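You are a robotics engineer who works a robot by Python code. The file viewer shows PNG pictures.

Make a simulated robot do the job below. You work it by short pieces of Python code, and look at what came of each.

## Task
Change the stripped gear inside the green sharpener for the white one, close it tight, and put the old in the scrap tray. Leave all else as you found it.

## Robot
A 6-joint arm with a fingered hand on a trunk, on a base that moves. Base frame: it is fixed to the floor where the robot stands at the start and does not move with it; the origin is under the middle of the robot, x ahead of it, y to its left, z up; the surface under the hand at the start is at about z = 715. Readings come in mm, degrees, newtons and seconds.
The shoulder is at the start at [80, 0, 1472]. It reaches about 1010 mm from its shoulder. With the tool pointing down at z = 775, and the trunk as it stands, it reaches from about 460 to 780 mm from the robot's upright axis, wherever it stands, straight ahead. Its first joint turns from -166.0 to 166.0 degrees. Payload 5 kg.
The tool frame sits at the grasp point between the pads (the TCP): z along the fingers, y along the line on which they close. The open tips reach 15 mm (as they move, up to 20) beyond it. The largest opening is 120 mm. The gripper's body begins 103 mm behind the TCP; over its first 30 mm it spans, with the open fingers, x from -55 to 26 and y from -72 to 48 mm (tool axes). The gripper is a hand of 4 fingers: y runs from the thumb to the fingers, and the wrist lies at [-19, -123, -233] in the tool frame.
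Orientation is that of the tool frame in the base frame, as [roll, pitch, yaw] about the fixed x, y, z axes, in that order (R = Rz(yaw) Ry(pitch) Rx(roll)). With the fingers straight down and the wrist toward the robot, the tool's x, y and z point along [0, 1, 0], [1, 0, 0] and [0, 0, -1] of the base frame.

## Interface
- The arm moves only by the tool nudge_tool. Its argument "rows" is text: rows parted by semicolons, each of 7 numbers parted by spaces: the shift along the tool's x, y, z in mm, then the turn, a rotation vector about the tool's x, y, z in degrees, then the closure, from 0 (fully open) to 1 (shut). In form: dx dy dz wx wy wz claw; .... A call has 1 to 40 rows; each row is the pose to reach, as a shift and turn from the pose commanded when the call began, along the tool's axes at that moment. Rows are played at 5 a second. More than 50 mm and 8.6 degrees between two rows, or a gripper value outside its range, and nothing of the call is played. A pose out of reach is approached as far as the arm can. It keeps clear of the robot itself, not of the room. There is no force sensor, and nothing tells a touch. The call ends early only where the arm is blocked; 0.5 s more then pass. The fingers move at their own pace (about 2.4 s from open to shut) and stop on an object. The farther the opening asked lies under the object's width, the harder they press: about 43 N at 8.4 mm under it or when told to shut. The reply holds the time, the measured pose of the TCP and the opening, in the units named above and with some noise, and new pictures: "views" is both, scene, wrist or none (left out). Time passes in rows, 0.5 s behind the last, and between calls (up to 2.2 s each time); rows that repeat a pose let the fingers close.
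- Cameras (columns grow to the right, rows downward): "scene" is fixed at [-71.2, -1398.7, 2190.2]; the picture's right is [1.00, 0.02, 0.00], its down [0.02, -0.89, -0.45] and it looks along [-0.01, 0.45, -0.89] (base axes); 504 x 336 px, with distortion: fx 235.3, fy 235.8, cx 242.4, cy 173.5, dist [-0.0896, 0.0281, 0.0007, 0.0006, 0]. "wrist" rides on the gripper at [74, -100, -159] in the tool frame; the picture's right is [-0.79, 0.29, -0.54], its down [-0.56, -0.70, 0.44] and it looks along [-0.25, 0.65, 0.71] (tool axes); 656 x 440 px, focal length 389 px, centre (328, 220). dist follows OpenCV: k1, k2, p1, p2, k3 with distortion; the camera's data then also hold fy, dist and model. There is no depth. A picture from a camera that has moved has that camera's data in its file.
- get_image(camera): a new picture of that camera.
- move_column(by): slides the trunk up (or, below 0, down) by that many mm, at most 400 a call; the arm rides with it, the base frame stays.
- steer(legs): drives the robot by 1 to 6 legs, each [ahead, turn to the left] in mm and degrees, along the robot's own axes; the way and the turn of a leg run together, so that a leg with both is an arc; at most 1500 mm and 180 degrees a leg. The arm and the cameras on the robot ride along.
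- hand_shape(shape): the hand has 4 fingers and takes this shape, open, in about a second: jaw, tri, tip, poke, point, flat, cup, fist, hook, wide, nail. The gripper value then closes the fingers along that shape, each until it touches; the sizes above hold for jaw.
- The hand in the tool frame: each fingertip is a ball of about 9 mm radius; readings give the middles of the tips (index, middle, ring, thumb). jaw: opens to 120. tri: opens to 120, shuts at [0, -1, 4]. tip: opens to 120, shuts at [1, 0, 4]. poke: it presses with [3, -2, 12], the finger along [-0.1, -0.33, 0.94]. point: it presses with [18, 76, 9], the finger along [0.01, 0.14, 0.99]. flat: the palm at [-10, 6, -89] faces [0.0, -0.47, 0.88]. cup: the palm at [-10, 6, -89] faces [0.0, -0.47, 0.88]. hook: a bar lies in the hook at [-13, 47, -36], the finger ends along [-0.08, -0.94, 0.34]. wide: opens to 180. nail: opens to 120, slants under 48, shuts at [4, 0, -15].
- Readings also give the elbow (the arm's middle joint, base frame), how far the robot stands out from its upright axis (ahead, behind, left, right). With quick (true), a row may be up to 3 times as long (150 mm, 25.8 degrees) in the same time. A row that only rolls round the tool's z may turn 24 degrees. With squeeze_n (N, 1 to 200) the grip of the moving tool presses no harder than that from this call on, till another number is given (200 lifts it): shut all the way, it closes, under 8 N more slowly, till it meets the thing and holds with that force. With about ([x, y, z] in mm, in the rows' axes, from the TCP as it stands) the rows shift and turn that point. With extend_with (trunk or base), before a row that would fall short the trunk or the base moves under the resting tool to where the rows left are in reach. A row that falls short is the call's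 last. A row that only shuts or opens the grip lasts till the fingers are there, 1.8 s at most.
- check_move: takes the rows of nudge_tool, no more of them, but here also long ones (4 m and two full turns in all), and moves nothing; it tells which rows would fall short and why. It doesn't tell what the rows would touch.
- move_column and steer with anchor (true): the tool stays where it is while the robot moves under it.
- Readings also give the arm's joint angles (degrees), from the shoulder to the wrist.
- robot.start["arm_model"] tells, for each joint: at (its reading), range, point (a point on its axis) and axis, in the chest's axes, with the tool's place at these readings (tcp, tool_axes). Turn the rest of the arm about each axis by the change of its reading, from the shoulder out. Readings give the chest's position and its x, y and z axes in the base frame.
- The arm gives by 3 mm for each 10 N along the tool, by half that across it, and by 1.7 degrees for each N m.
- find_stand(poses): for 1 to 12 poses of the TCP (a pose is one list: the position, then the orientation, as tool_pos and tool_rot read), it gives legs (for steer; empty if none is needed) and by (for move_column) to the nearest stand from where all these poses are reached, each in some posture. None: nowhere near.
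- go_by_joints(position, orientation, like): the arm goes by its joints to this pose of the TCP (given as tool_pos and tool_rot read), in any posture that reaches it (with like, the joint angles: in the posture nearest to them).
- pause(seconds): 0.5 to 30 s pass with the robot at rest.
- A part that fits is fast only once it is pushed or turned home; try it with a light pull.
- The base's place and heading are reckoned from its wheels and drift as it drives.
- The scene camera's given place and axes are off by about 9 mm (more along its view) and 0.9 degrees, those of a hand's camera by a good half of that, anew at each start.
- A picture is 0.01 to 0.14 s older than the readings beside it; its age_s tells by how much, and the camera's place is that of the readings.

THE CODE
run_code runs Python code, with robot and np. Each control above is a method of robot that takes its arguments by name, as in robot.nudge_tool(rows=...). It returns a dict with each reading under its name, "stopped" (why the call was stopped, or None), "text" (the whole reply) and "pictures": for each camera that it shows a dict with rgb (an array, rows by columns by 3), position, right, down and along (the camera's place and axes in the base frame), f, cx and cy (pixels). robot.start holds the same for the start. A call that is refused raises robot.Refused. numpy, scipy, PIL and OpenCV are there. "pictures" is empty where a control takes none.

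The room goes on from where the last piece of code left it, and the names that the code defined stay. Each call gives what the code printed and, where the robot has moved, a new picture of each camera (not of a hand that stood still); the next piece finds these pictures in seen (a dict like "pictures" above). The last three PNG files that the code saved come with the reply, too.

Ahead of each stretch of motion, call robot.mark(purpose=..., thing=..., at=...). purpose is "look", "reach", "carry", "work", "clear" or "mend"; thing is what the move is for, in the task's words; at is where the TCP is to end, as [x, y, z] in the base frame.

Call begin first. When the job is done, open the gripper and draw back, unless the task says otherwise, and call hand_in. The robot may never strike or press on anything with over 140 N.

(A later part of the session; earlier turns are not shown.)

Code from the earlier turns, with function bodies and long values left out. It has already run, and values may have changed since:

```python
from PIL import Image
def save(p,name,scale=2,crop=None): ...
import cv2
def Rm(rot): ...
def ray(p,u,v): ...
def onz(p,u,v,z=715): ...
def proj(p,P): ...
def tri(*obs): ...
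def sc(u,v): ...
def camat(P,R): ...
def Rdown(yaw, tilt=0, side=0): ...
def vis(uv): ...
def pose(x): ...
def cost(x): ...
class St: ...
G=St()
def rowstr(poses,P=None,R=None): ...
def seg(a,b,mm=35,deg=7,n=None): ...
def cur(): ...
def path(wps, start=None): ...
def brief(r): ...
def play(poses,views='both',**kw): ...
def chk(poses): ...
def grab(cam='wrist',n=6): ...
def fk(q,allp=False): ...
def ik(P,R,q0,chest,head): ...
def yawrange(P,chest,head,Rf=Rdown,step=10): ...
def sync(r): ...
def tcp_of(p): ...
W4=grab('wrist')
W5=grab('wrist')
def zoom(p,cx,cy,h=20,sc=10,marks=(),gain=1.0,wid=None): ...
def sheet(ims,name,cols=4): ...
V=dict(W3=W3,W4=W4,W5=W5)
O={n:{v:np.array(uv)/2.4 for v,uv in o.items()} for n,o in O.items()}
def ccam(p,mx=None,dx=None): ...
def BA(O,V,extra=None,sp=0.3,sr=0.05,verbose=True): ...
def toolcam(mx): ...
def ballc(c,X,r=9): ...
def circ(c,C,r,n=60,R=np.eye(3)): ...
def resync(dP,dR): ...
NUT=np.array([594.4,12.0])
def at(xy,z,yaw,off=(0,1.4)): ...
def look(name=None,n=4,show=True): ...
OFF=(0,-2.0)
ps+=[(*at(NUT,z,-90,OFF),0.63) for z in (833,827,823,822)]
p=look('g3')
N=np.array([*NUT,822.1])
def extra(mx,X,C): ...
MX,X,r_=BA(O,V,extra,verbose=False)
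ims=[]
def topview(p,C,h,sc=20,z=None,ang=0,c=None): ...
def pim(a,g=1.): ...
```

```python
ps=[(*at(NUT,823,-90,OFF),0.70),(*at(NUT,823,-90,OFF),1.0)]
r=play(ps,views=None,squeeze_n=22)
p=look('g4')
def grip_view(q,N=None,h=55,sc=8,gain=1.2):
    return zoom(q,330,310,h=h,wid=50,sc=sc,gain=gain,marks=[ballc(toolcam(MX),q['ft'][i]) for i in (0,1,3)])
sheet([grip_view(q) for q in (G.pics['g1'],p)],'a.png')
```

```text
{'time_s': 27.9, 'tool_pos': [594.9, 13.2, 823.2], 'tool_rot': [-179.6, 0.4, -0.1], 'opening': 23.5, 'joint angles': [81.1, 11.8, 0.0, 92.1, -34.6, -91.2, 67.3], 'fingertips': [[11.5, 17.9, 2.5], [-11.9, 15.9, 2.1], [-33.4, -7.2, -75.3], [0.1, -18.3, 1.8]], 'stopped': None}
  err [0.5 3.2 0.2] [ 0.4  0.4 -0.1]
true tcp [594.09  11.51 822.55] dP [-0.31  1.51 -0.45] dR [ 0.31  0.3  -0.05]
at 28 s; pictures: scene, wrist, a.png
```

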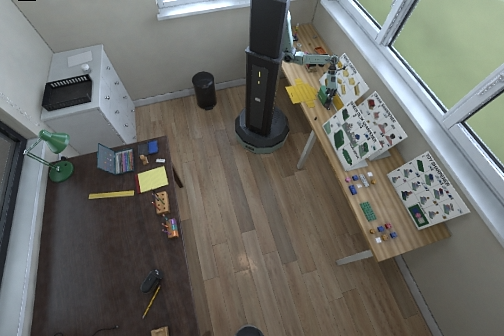

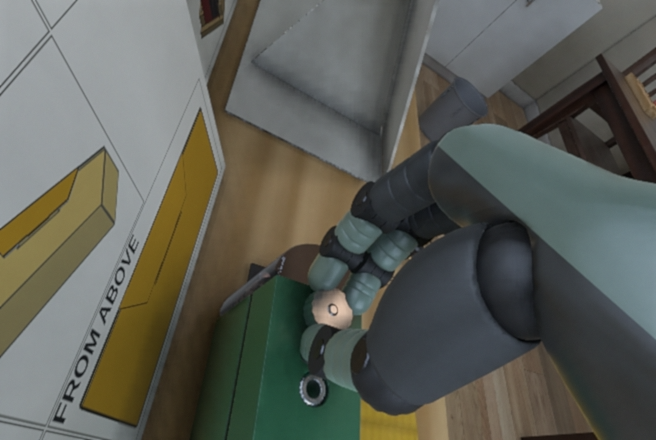

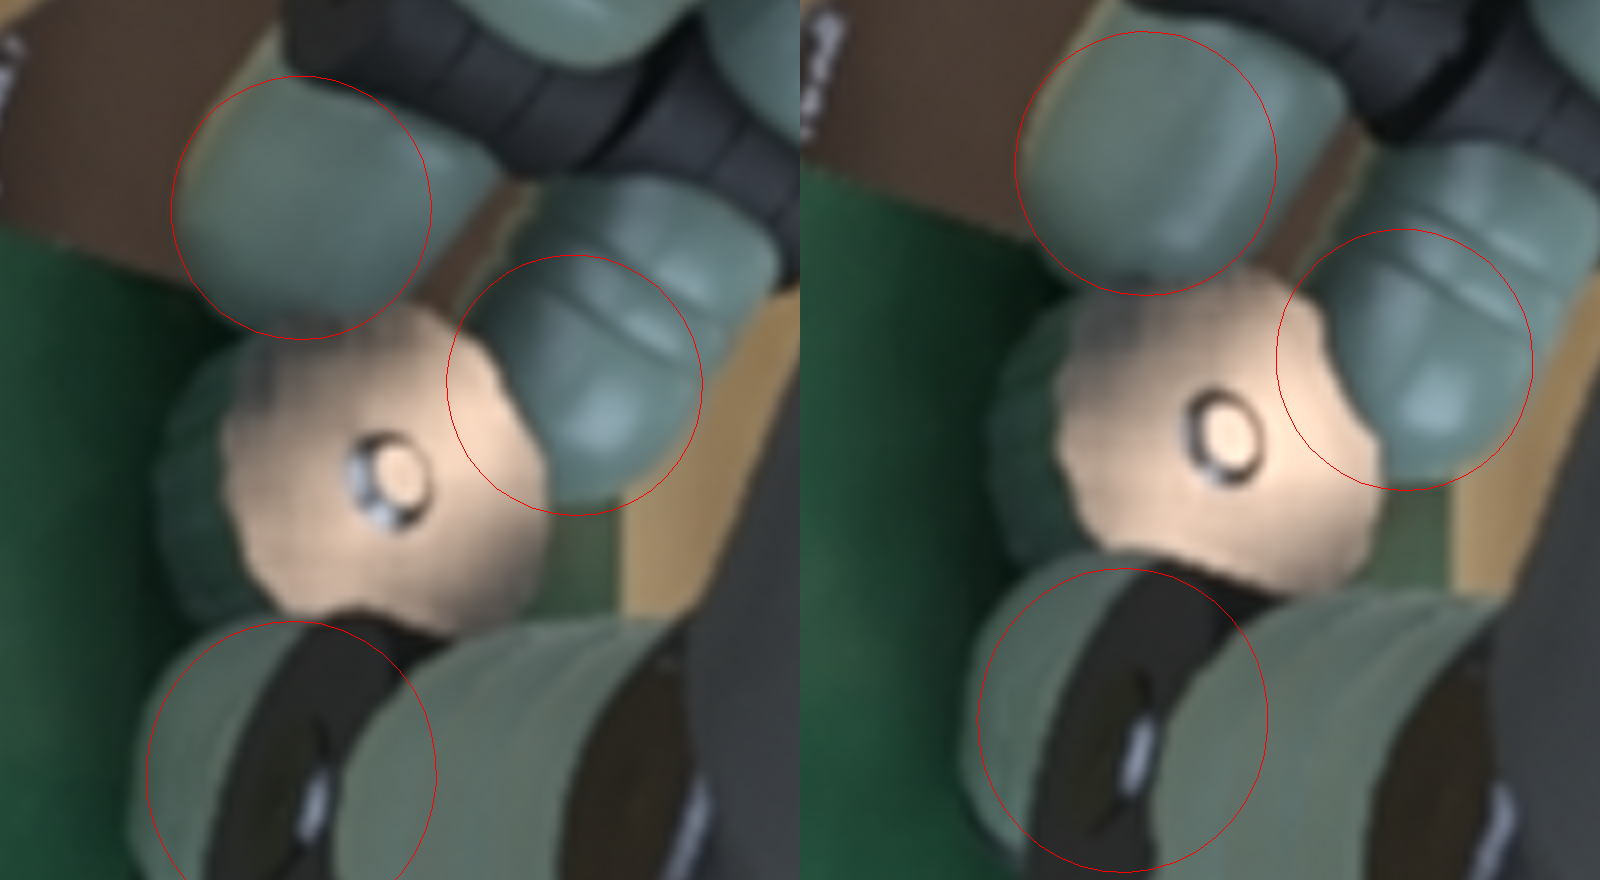

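```python
robot.mark(purpose='work',thing="green sharpener's nut (unscrew)",at=[594,12,821])
OFF=(0,0)
ps=[(*at(NUT,820.5,-90,OFF),1.0)]+[(*at(NUT,820.5,y,OFF),1.0) for y in (-85,-77,-67,-57,-47,-37,-30)]
r=play(ps,views=None)
p=look('g5')
sheet([grip_view(q) for q in (G.pics['g4'],p)],'a.png')
```

```text
{'time_s': 29.9, 'tool_pos': [593.7, 12.7, 823.2], 'tool_rot': [-179.7, 0.0, 59.9], 'opening': 22.9, 'joint angles': [95.9, 3.9, 0.0, 102.0, 1.7, -69.2, -2.7], 'fingertips': [[11.5, 17.9, 2.5], [-11.9, 15.9, 2.1], [-33.4, -4.6, -77.8], [2.6, -16.4, 2.0]], 'stopped': None}
  err [-0.7  0.7  2.7] [ 0.15  0.26 -0.1 ]
true tcp [593.73  11.09 822.33] dP [-0.67 -0.91  1.83] dR [ 0.3   0.09 -0.06]
at 30 s; pictures: scene, wrist, a.png
```

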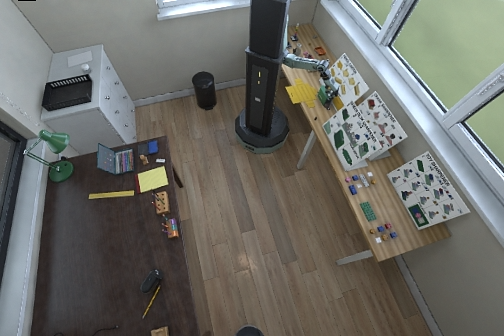

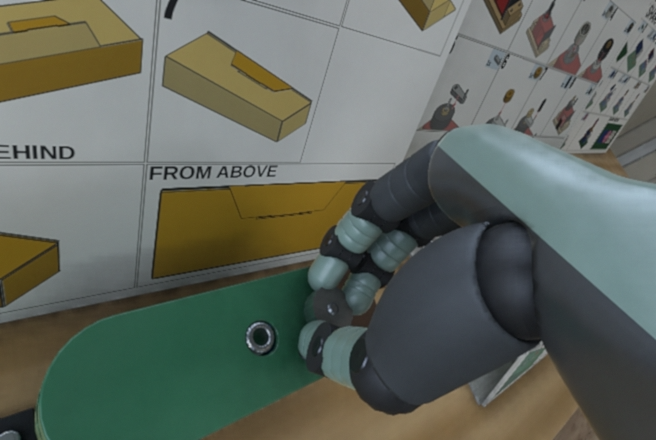

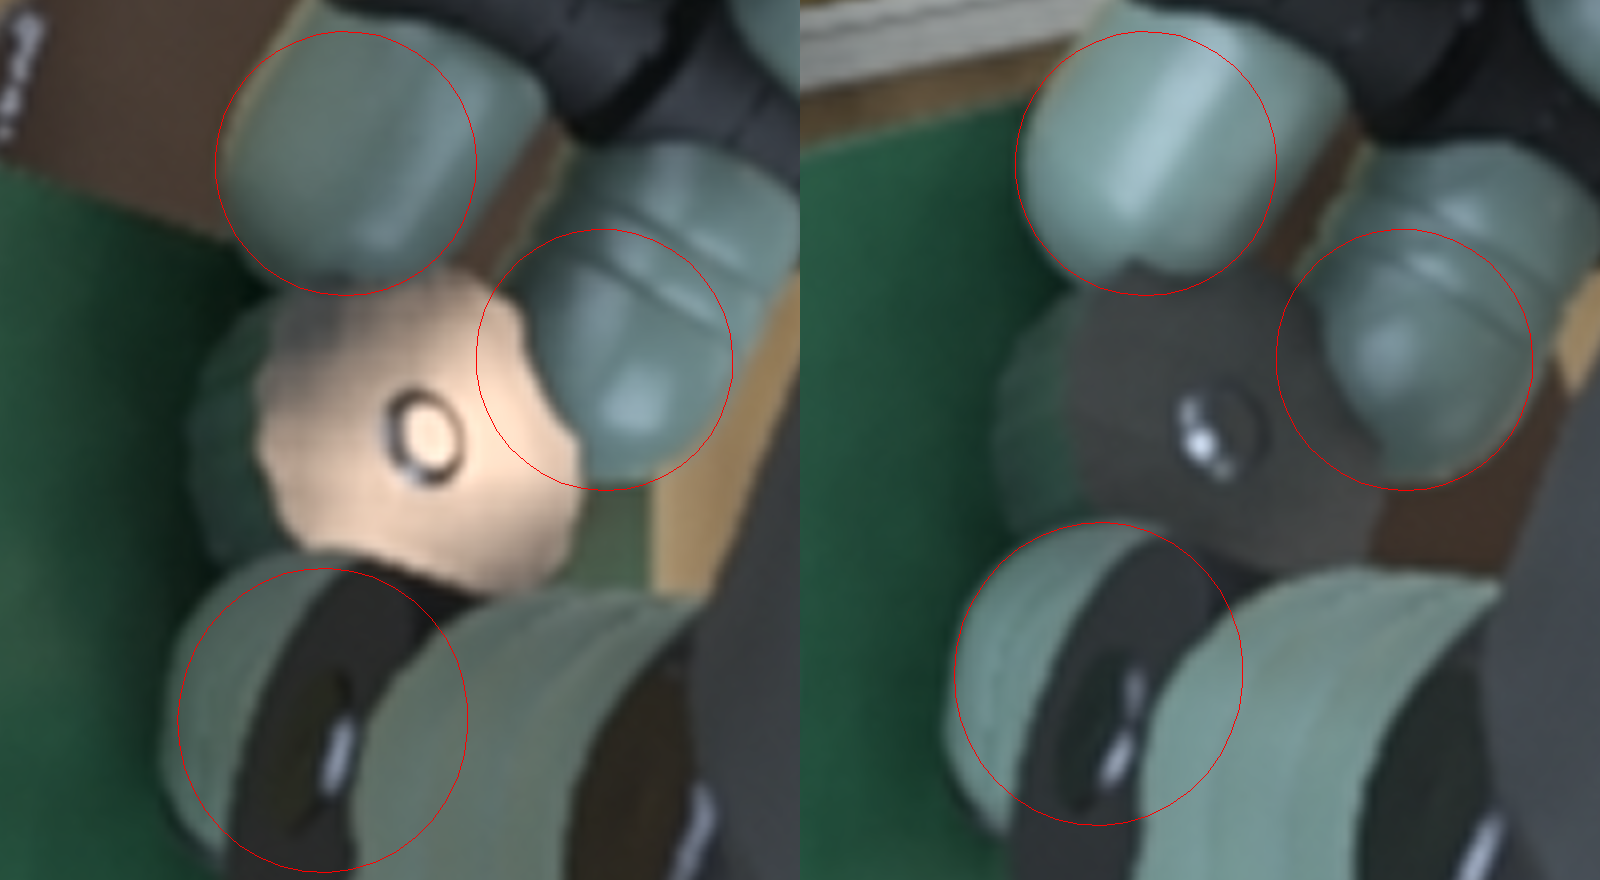

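```python
p=look('g5',n=12)
def enh(im):
    a=np.array(im).astype(np.float32);l=np.log(a+8)
    g=l-cv2.GaussianBlur(l,(0,0),25)
    return pim(128+g*350)
ims=[zoom(q,328,310,h=30,sc=13) for q in (G.pics['g4'],p)]
sheet(ims+[enh(i) for i in ims],'a.png',2)
```

```text
true tcp [593.73  11.09 822.33] dP [-0.67 -0.91  1.83] dR [ 0.3   0.09 -0.06]
at 30 s; pictures: a.png
```

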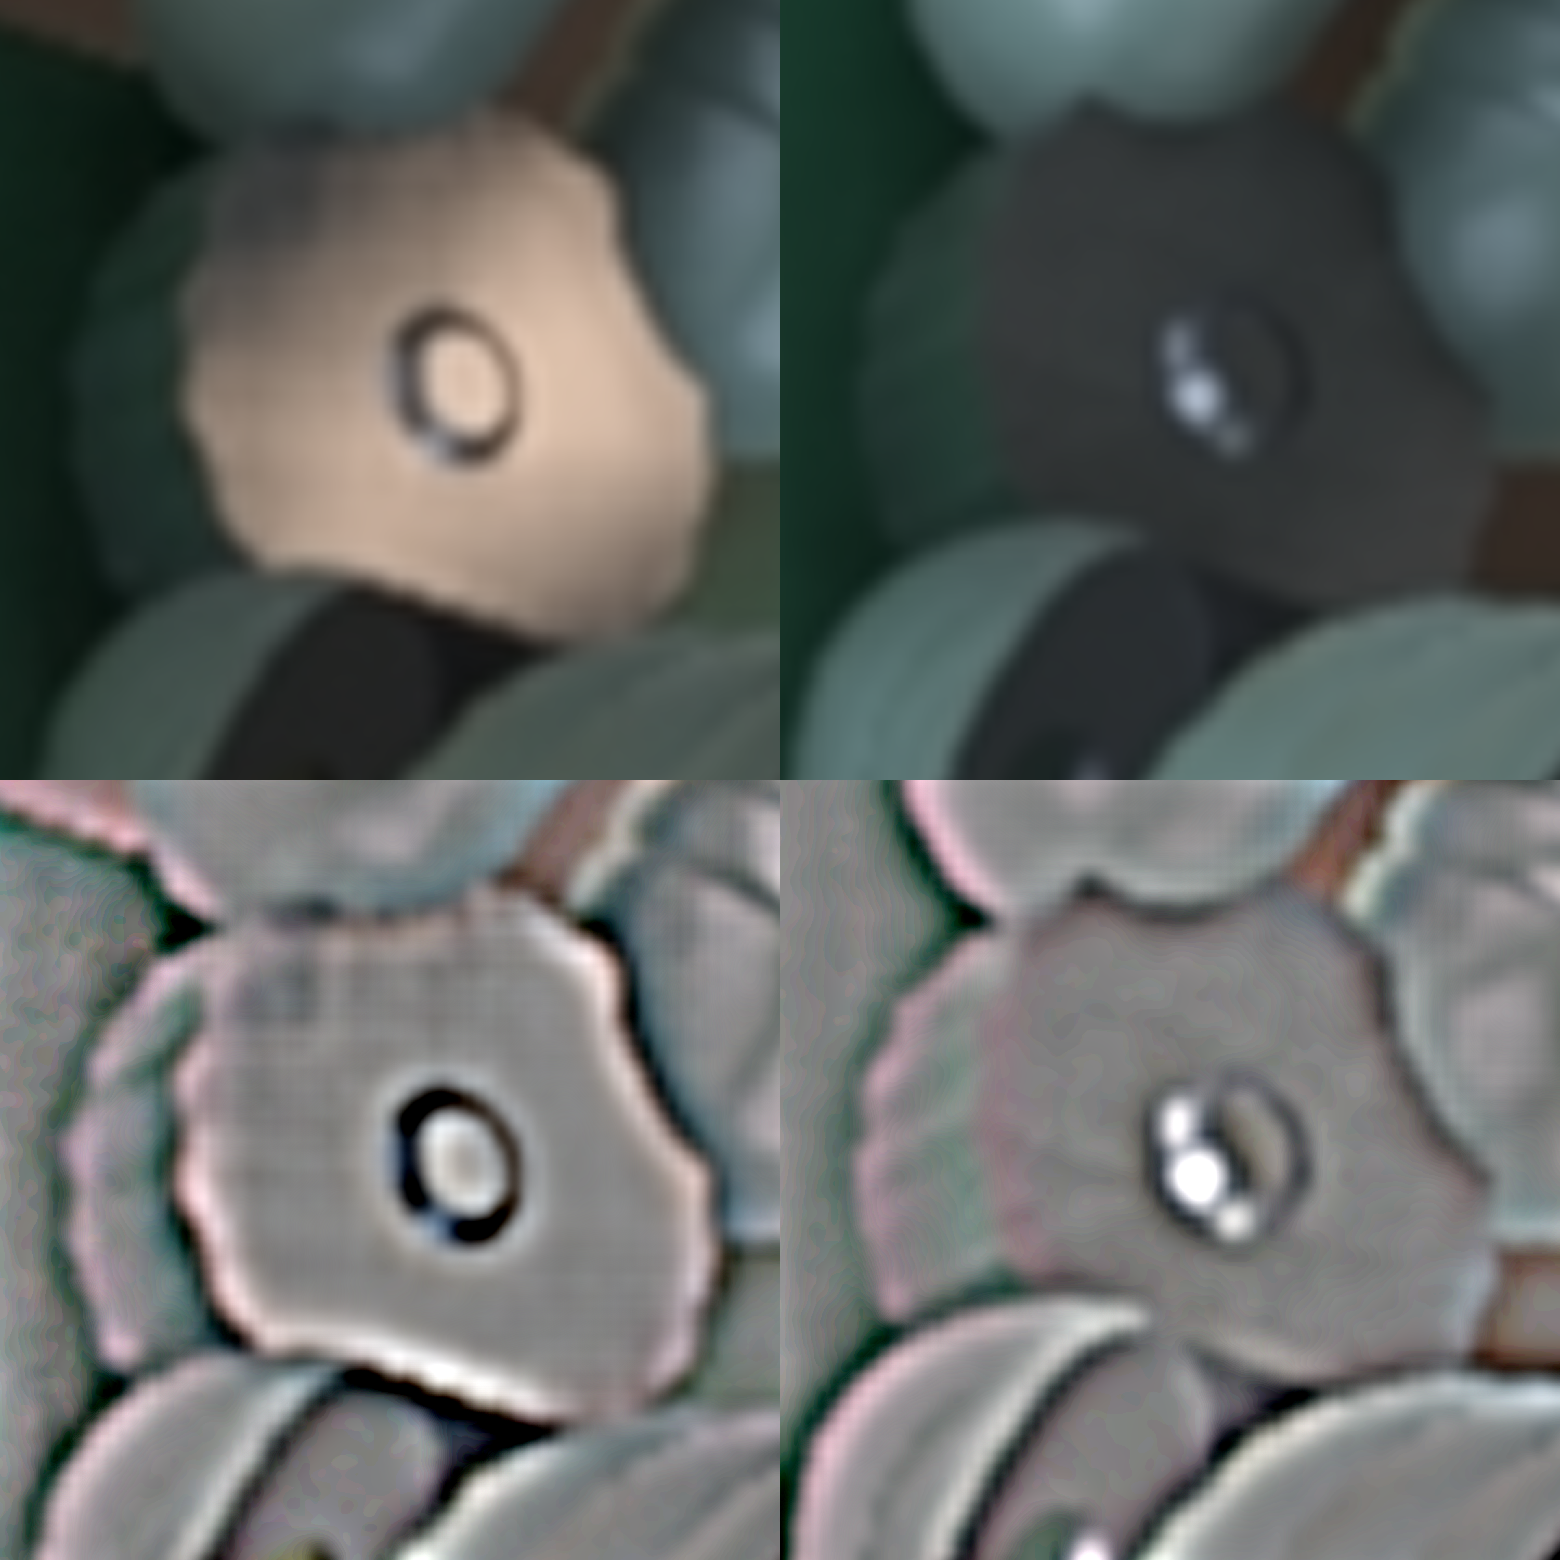

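```python
robot.mark(purpose='mend',thing="green sharpener's nut (deeper grip)",at=[594,12,818])
ps=[(*at(NUT,820.5,-30,OFF),0.66),(*at(NUT,818.5,-30,OFF),0.66),(*at(NUT,817,-30,OFF),0.66),(*at(NUT,817,-30,OFF),0.66)]
r=play(ps,views=None,squeeze_n=15)
p=look('g6')
sheet([grip_view(q) for q in (G.pics['g5'],p)],'a.png')
```

```text
{'time_s': 32.2, 'tool_pos': [595.9, 12.3, 823.2], 'tool_rot': [-179.7, -0.2, 59.8], 'opening': 43.2, 'joint angles': [95.8, 4.3, 0.0, 101.7, 1.7, -69.5, -2.5], 'fingertips': [[11.3, 28.2, 4.4], [-11.3, 29.5, 3.8], [-33.4, -8.7, -66.2], [0.4, -32.7, 4.6]], 'stopped': None}
  err [1.5 0.3 6.2] [ 0.32  0.16 -0.2 ]
true tcp [595.88  10.87 824.03] dP [ 1.48 -1.13  7.03] dR [ 0.32  0.04 -0.16]
at 32 s; pictures: scene, wrist, a.png
```

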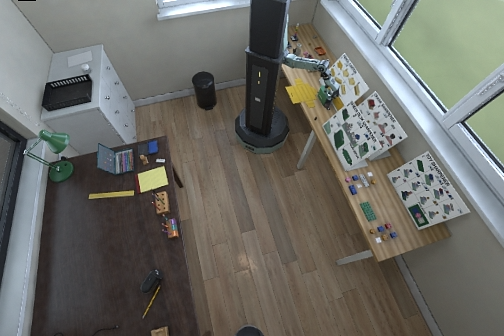

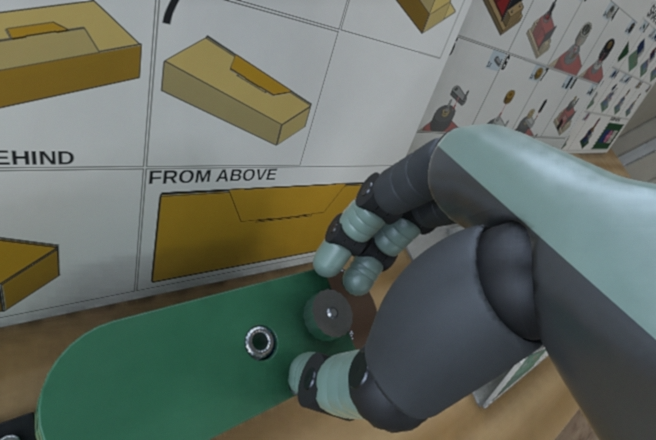

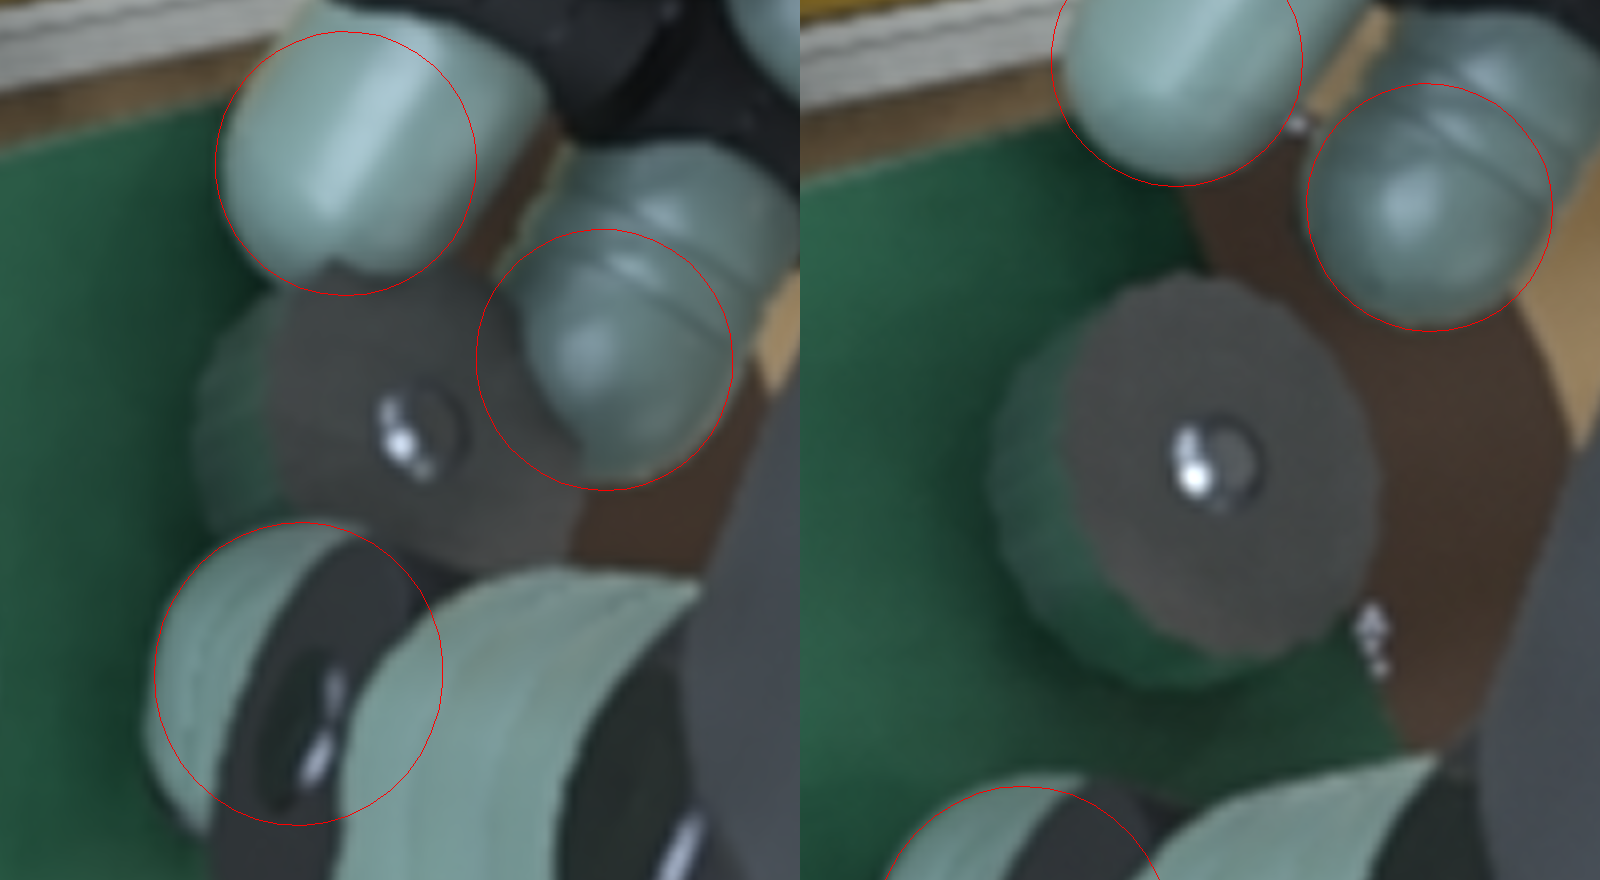

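```python
robot.mark(purpose='work',thing="green sharpener's nut (unscrew)",at=[594,12,822])
ps=[(*at(NUT,821.5,-30,OFF),0.70),(*at(NUT,821.5,-30,OFF),1.0)]
r=play(ps,views=None,squeeze_n=10)
p0=look('g7')
ps=[(*at(NUT,821.5,y,OFF),1.0) for y in (-24,-14,-2,10,22,34,46,58,70,82,90)]
r=play(ps,views=None)
p=look('g8')
sheet([grip_view(q) for q in (p0,p)],'a.png')
```

```text
{'time_s': 33.1, 'tool_pos': [592.0, 11.9, 822.3], 'tool_rot': [-179.8, -0.2, 59.8], 'opening': 32.2, 'joint angles': [96.0, 3.8, 0.0, 102.1, 1.9, -69.1, -2.8], 'fingertips': [[10.3, 20.1, 2.7], [-11.5, 20.4, 3.3], [-33.5, -7.6, -70.7], [1.1, -18.6, 0.9]], 'stopped': None}
  err [-2.4 -0.1  0.8] [ 0.27  0.07 -0.2 ]
true tcp [593.22  11.56 821.99] dP [-1.18 -0.44  0.49] dR [ 0.19 -0.08 -0.11]
{'time_s': 35.8, 'tool_pos': [594.1, 8.5, 824.4], 'tool_rot': [179.7, -0.1, 179.9], 'opening': 20.9, 'joint angles': [102.3, 36.7, 0.0, 52.2, 30.2, -111.7, -123.3], 'fingertips': [[10.3, 17.3, 3.5], [-12.8, 16.6, 4.0], [-32.5, -4.9, -77.6], [1.8, -17.7, 3.5]], 'stopped': None}
  err [-0.3 -3.5  2.9] [ 0.3  0.1 -0.1]
true tcp [594.14   9.85 823.51] dP [-0.26 -2.15  2.01] dR [ 0.4   0.31 -0.05]
at 36 s; pictures: scene, wrist, a.png
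```

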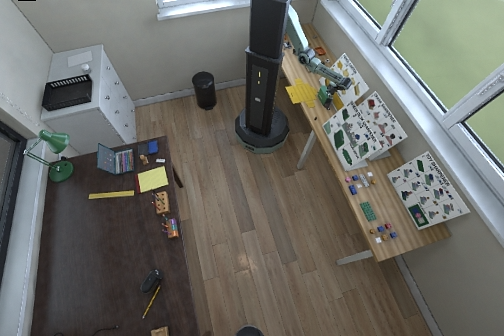

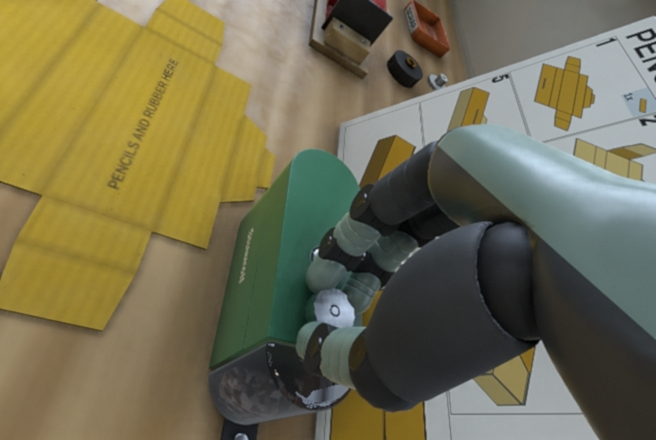

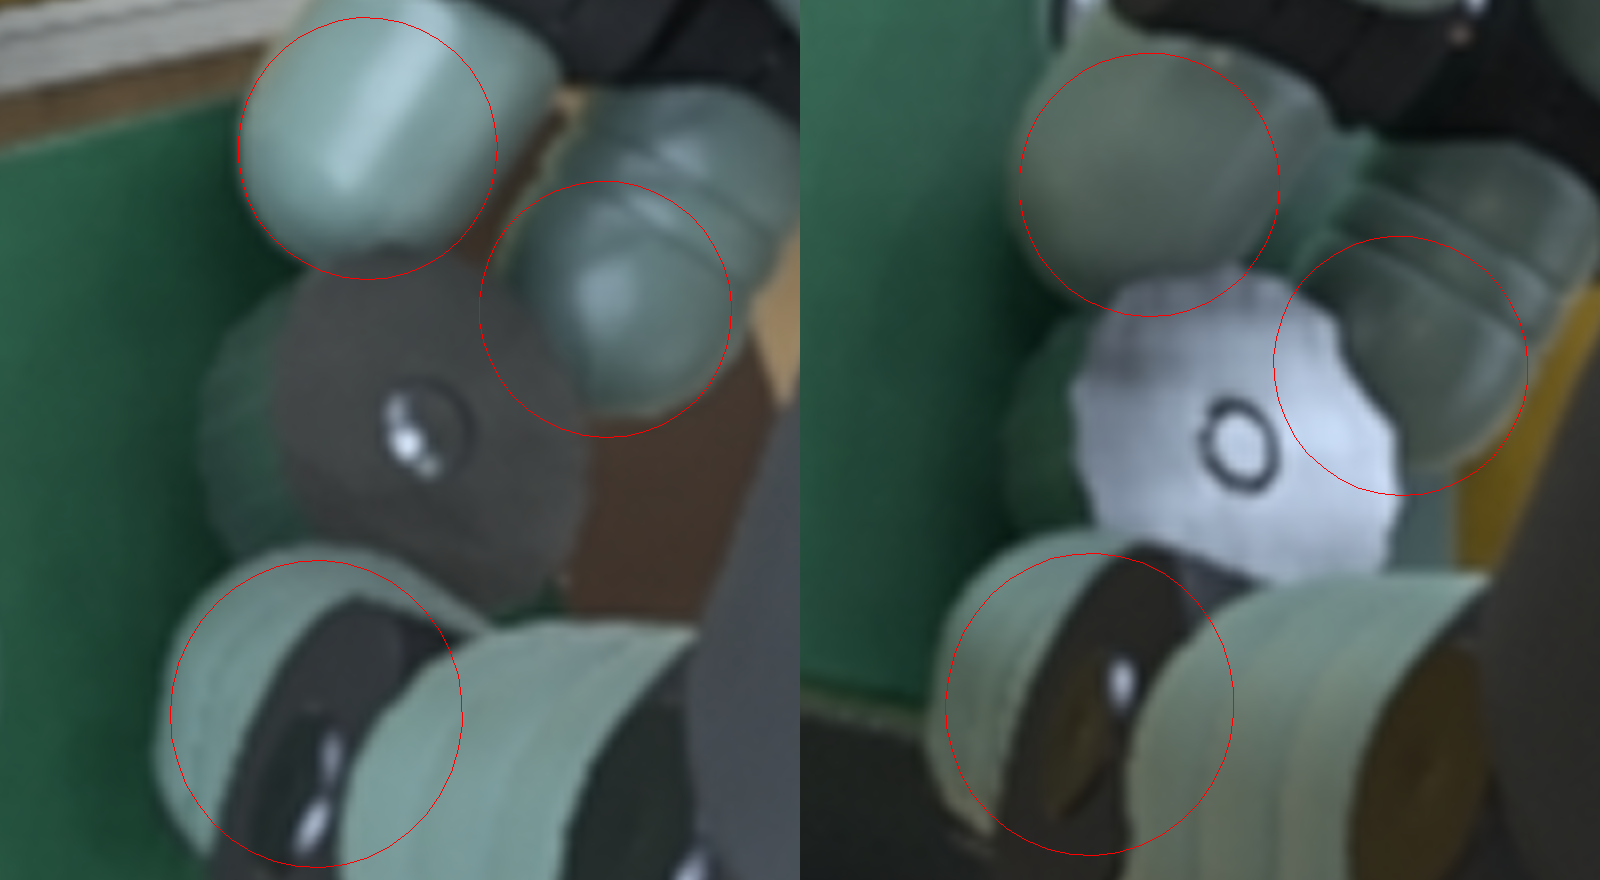

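```python
def back(y0,y1,z,zg,c=0.66):
    n=int(np.ceil(abs(y1-y0)/22))
    ps=[(G.P.copy(),G.R.copy(),c),(*at(NUT,z,y0,OFF),c)]
    ps+=[(*at(NUT,z,y,OFF),c) for y in np.linspace(y0,y1,n+1)[1:]]
    ps+=[(*at(NUT,zg,y1,OFF),c+0.03),(*at(NUT,zg,y1,OFF),1.0),(*at(NUT,zg,y1,OFF),1.0)]
    return ps
def turn(y0,y1,z,step=15):
    sg=np.sign(y1-y0);n=int(np.ceil((abs(y1-y0)-14)/step))
    ys=list(np.linspace(y0+7*sg,y1-7*sg,n+1))+[y1]
    return [(*at(NUT,z,y,OFF),1.0) for y in ys]
ps=back(90,-120,827,822.5)
ps2=turn(-120,90,822.5)
chk(ps+ps2)
r=play(ps,views=None)
p0=look('g9')
r=play(ps2,views=None)
p=look('g10')
sheet([grip_view(q) for q in (p0,p)],'a.png')
```

```text
would fall short: row 11, 12, 13, 14, 15, 16, 17, 18 (row 11: joint 5 at its end (1 is at the shoulder); short by 2.0 mm and 152.0 degrees; another posture of the arm reaches the last pose; with extend_with the robot looks for a place from which the rows are in reach)
fingertips at the last pose, as now bent (base frame): [[584.0, 29.0, 819.0], [607.0, 29.0, 819.0], [628.0, 7.0, 901.0], [593.0, -6.0, 820.0]]
{'time_s': 41.3, 'tool_pos': [595.8, 11.7, 825.5], 'tool_rot': [-179.9, 0.0, -30.0], 'opening': 24.0, 'joint angles': [79.6, 20.8, 0.0, 79.0, -37.4, -106.1, 94.9], 'fingertips': [[10.6, 19.3, 4.9], [-10.6, 18.4, 5.3], [-33.1, -7.3, -65.9], [-0.1, -24.2, 3.2]], 'stopped': None}
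  err [ 1.4 -0.3  3. ] [ 0.09 -0.05 -0.  ]
true tcp [596.36  10.38 824.55] dP [ 1.96 -1.62  2.05] dR [-0.01 -0.08  0.15]
{'time_s': 45.0, 'tool_pos': [593.8, 11.3, 825.4], 'tool_rot': [179.8, -0.3, -179.9], 'opening': 15.6, 'joint angles': [102.2, 36.6, 0.0, 52.7, 30.2, -112.0, -123.2], 'fingertips': [[11.1, 14.7, 4.4], [-12.2, 15.0, 5.2], [-33.1, -5.8, -78.2], [0.4, -20.6, 3.2]], 'stopped': None}
  err [-0.6 -0.7  2.9] [0.2 0.3 0.1]
true tcp [593.53  11.77 823.78] dP [-0.87 -0.23  1.28] dR [0.34 0.32 0.1 ]
at 45 s; pictures: scene, wrist, a.png
```

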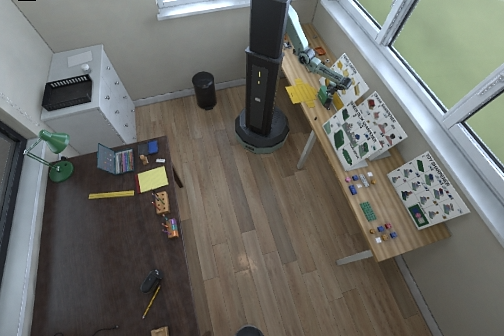

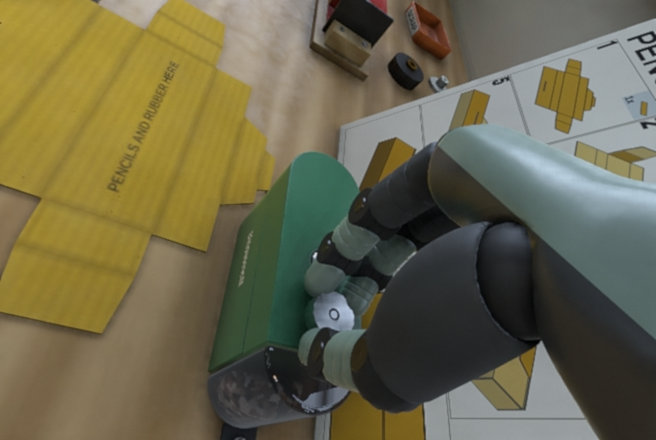

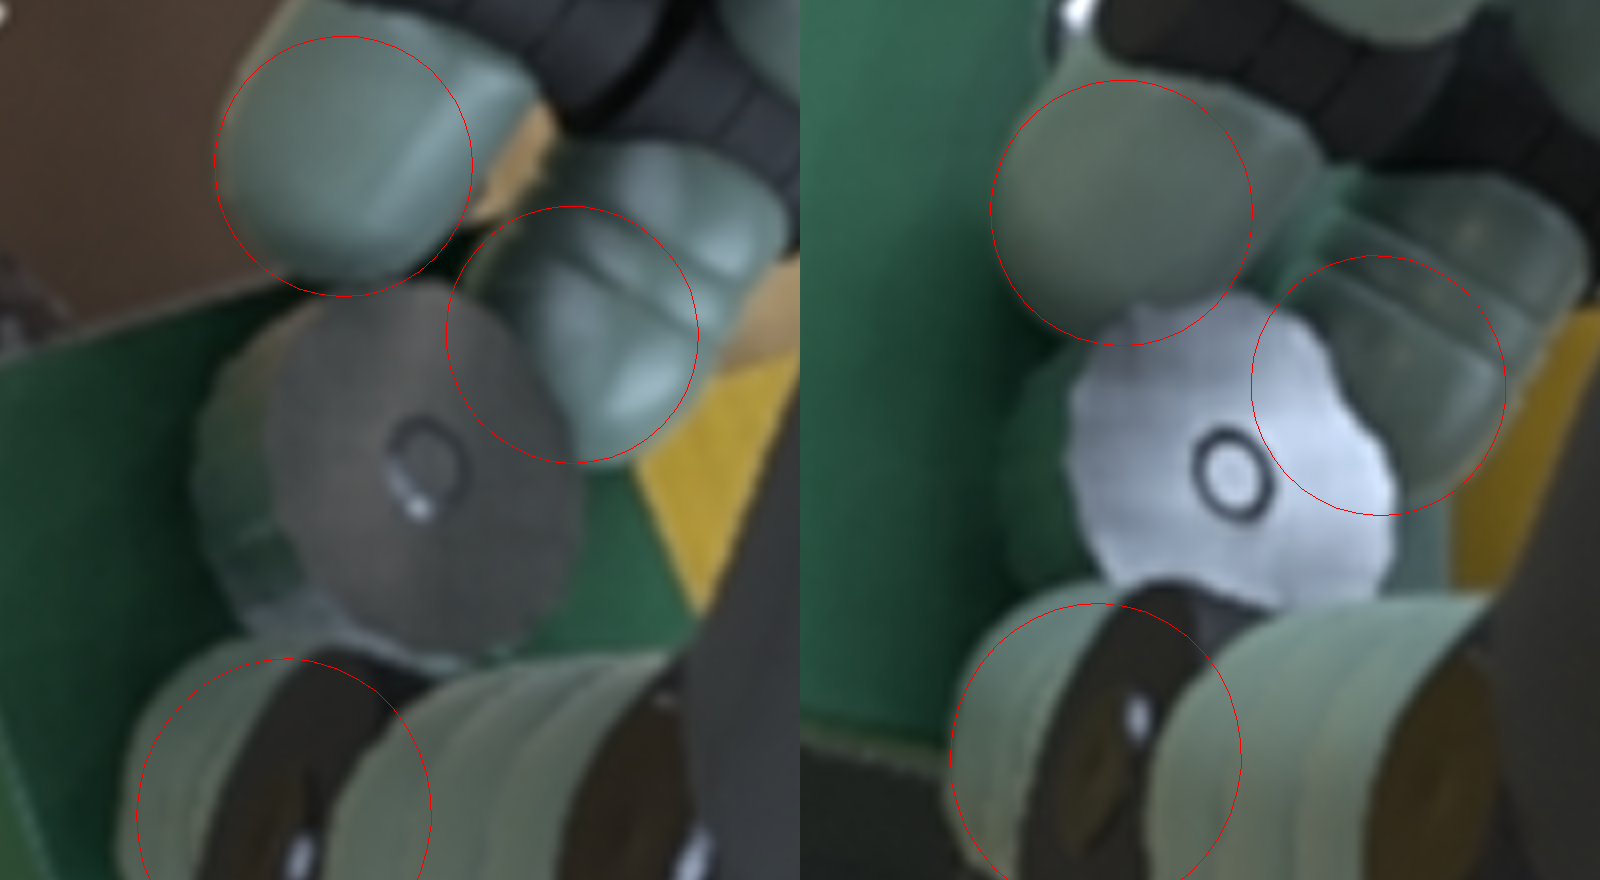

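```python
p=look('g10',n=10)
ims=[]
for nm,uv in (('g2',(327,329)),('g8',(335,310.6)),('g10',(334,314.1))):
    ims.append(zoom(G.pics[nm],*uv,h=10,sc=26,gain=1.3))
for nm,uv in (('g2',(327,329)),('g8',(335,310.6)),('g10',(334,314.1))):
    ims.append(zoom(G.pics[nm],uv[0]-25,uv[1],h=52,sc=5,gain=1.8))
sheet(ims,'a.png',3)
```

```text
true tcp [593.53  11.77 823.78] dP [-0.87 -0.23  1.28] dR [0.34 0.32 0.1 ]
at 45 s; pictures: a.png
```

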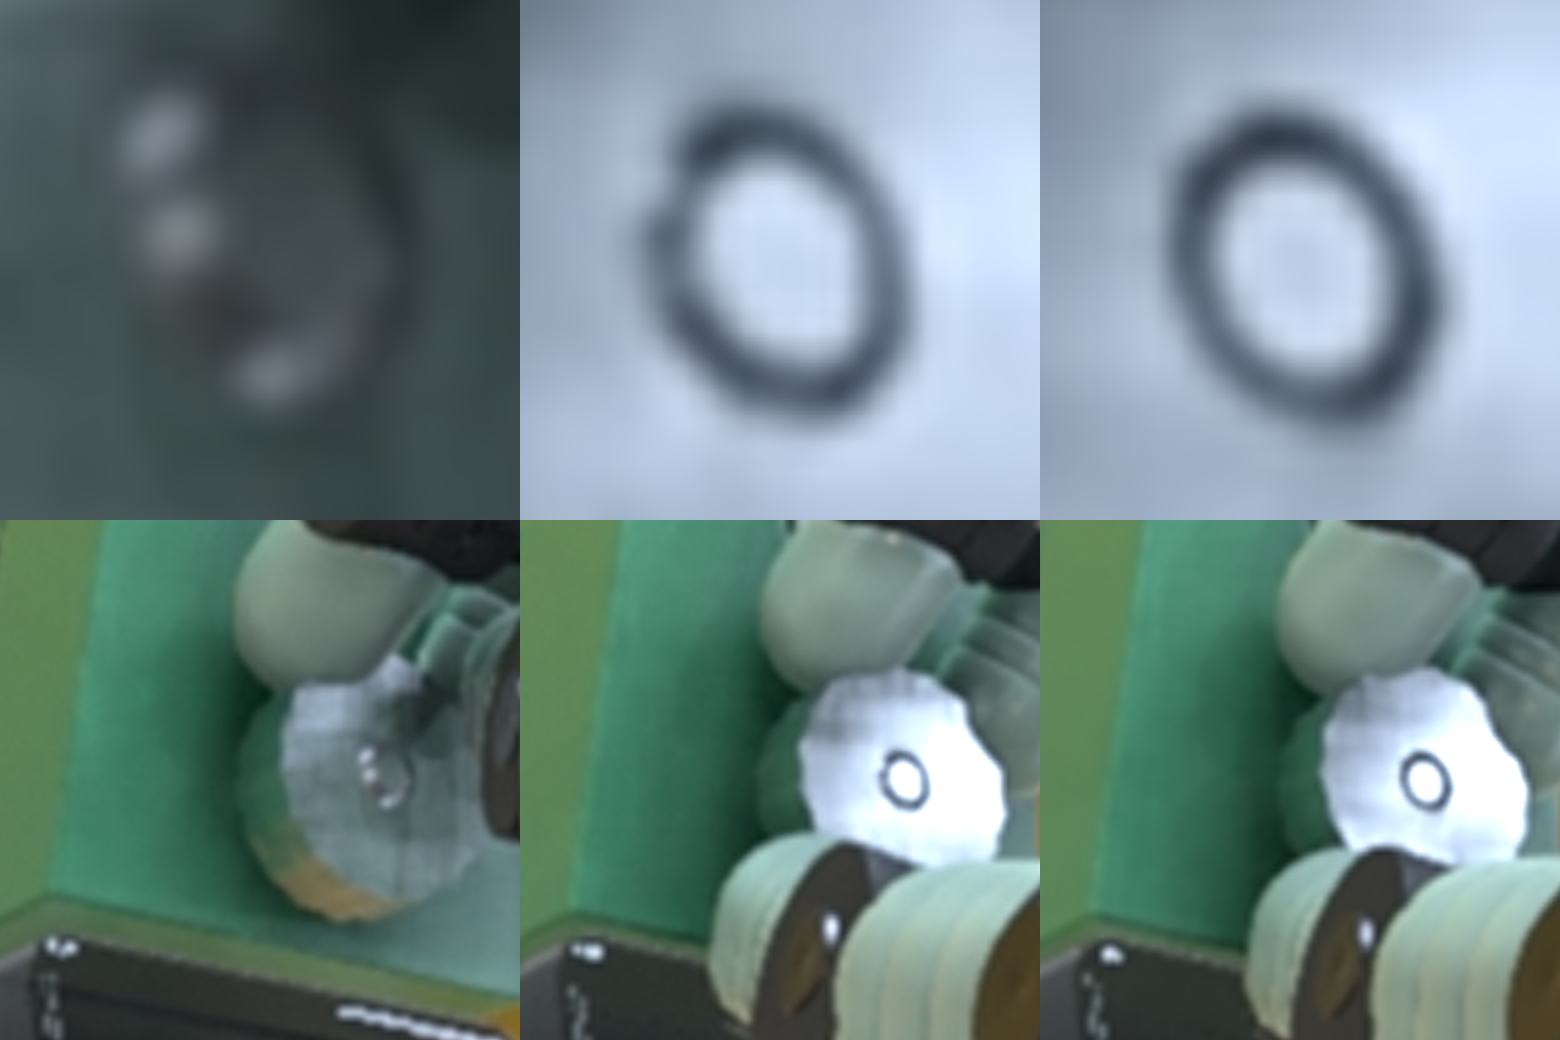

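```python
r=play([(*at(NUT,826,90,OFF),1.0),(*at(NUT,828,90,OFF),1.0)],views=None)
p=look('g11')
sheet([grip_view(q) for q in (G.pics['g10'],p)],'a.png')
```

```text
{'time_s': 45.7, 'tool_pos': [593.9, 12.6, 826.0], 'tool_rot': [179.8, -0.4, 180.0], 'opening': 14.6, 'joint angles': [102.2, 36.4, 0.0, 53.4, 30.3, -112.5, -122.8], 'fingertips': [[11.1, 14.7, 4.4], [-12.2, 15.0, 5.2], [-33.1, -5.8, -78.2], [-0.5, -19.5, 4.0]], 'stopped': None}
  err [-0.5  0.6 -2. ] [ 0.2  0.4 -0. ]
true tcp [594.07  11.73 826.25] dP [-0.33 -0.27 -1.75] dR [0.26 0.48 0.  ]
at 46 s; pictures: scene, wrist, a.png
```

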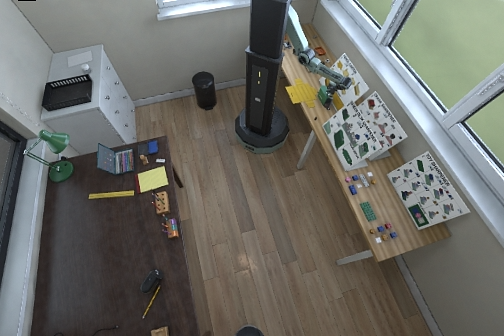

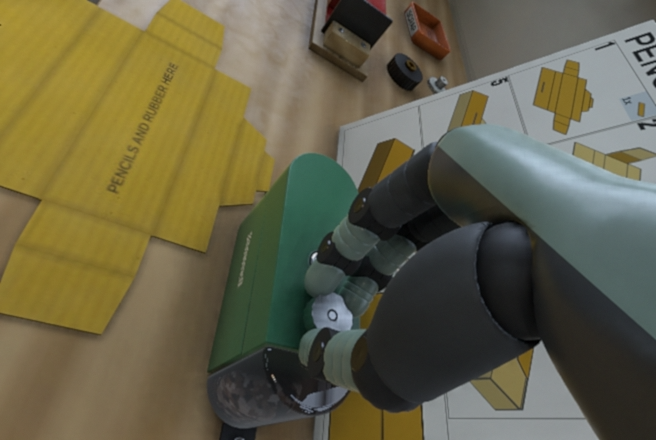

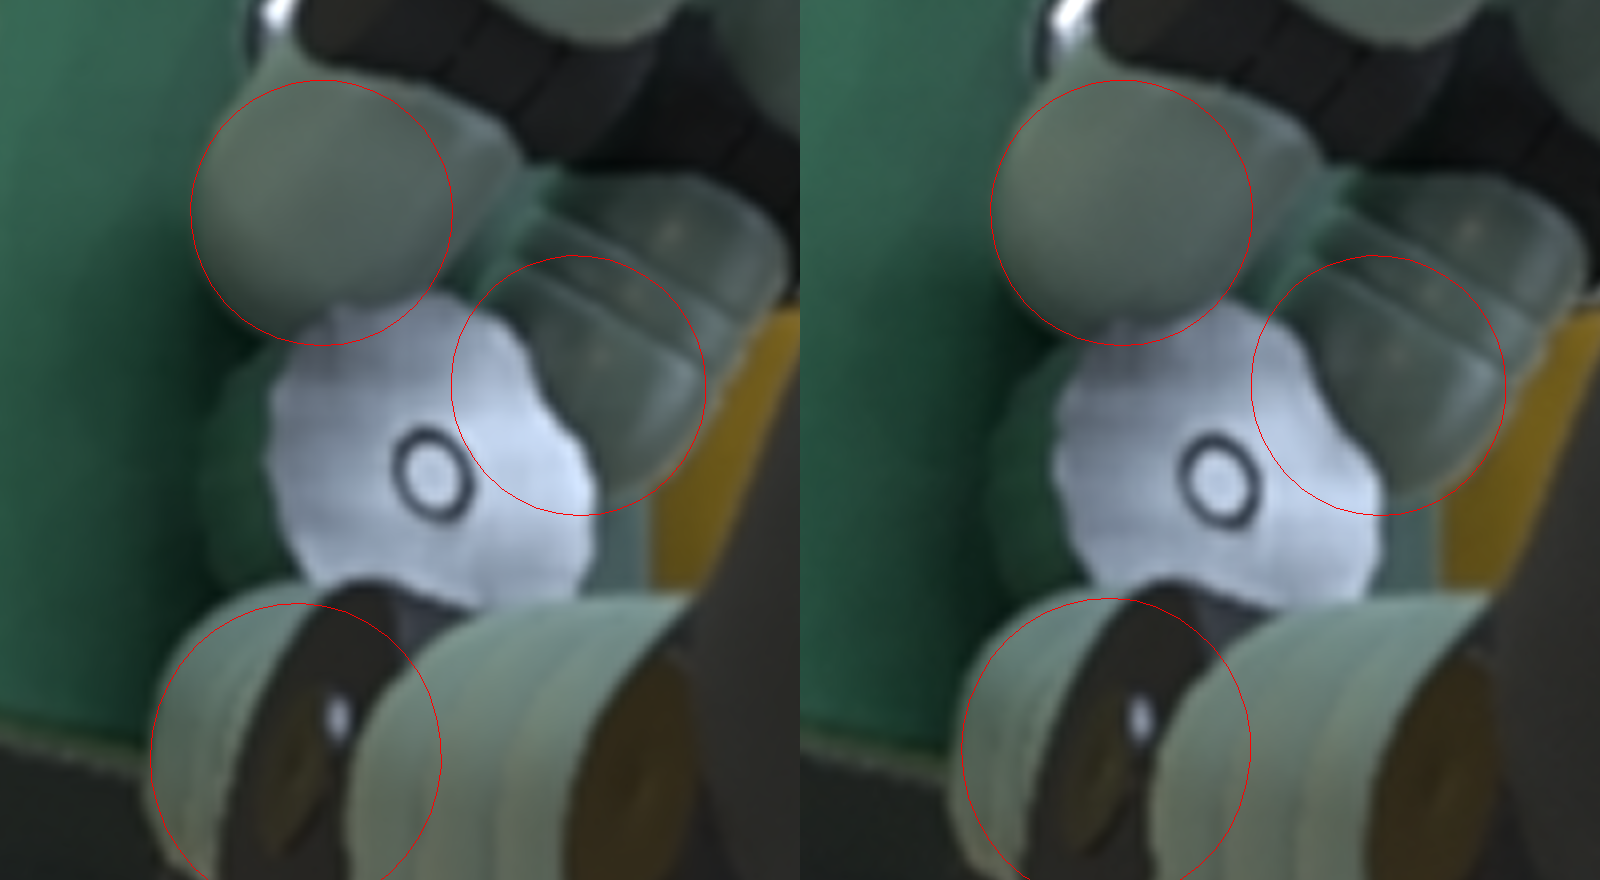

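```python
def back(y0,y1,z,zg,c=0.66):
    n=int(np.ceil(abs(y1-y0)/22))
    ps=[(G.P.copy(),G.R.copy(),c)]
    if abs(G.P[2]-z)>0.2: ps+=[(*at(NUT,z,y0,OFF),c)]
    ps+=[(*at(NUT,z,y,OFF),c) for y in np.linspace(y0,y1,n+1)[1:]]
    ps+=[(*at(NUT,zg,y1,OFF),c+0.04),(*at(NUT,zg,y1,OFF),1.0),(*at(NUT,zg,y1,OFF),1.0),(*at(NUT,zg,y1,OFF),1.0)]
    return ps
OFF=(0,-0.5)
def stroke(zg,zp,name):
    r=play(back(90,-120,G.P[2],zg),views=None)
    r=play(turn(-120,90,zg,18)+[(*at(NUT,(zg+zp)/2,90,OFF),1.0),(*at(NUT,zp,90,OFF),1.0)],views=None)
    return look(name)
p=stroke(823,828.5,'g12')
sheet([grip_view(q) for q in (G.pics['g11'],p)],'a.png')
```

```text
{'time_s': 52.0, 'tool_pos': [594.7, 11.2, 824.8], 'tool_rot': [179.9, 0.3, -30.0], 'opening': 11.8, 'joint angles': [79.5, 20.8, 0.0, 79.2, -37.5, -106.4, 94.7], 'fingertips': [[11.5, 15.2, 4.1], [-10.9, 15.6, 5.3], [-33.2, -7.7, -72.1], [0.0, -18.7, 3.4]], 'stopped': None}
  err [ 0.55 -0.37  1.8 ] [0.06 0.31 0.  ]
{'time_s': 55.8, 'tool_pos': [596.8, 11.8, 825.9], 'tool_rot': [179.6, 0.1, -179.6], 'opening': 11.3, 'joint angles': [102.3, 36.4, 0.0, 53.5, 30.6, -112.5, -123.3], 'fingertips': [[11.5, 15.2, 4.1], [-11.6, 14.6, 4.3], [-33.3, -4.9, -77.6], [0.8, -19.9, 3.5]], 'stopped': None}
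  err [ 2.4 -0.7 -2.6] [ 0.4 -0.1  0.4]
true tcp [594.82  12.17 827.74] dP [ 0.42 -0.33 -0.76] dR [0.64 0.07 0.38]
at 56 s; pictures: scene, wrist, a.png
```

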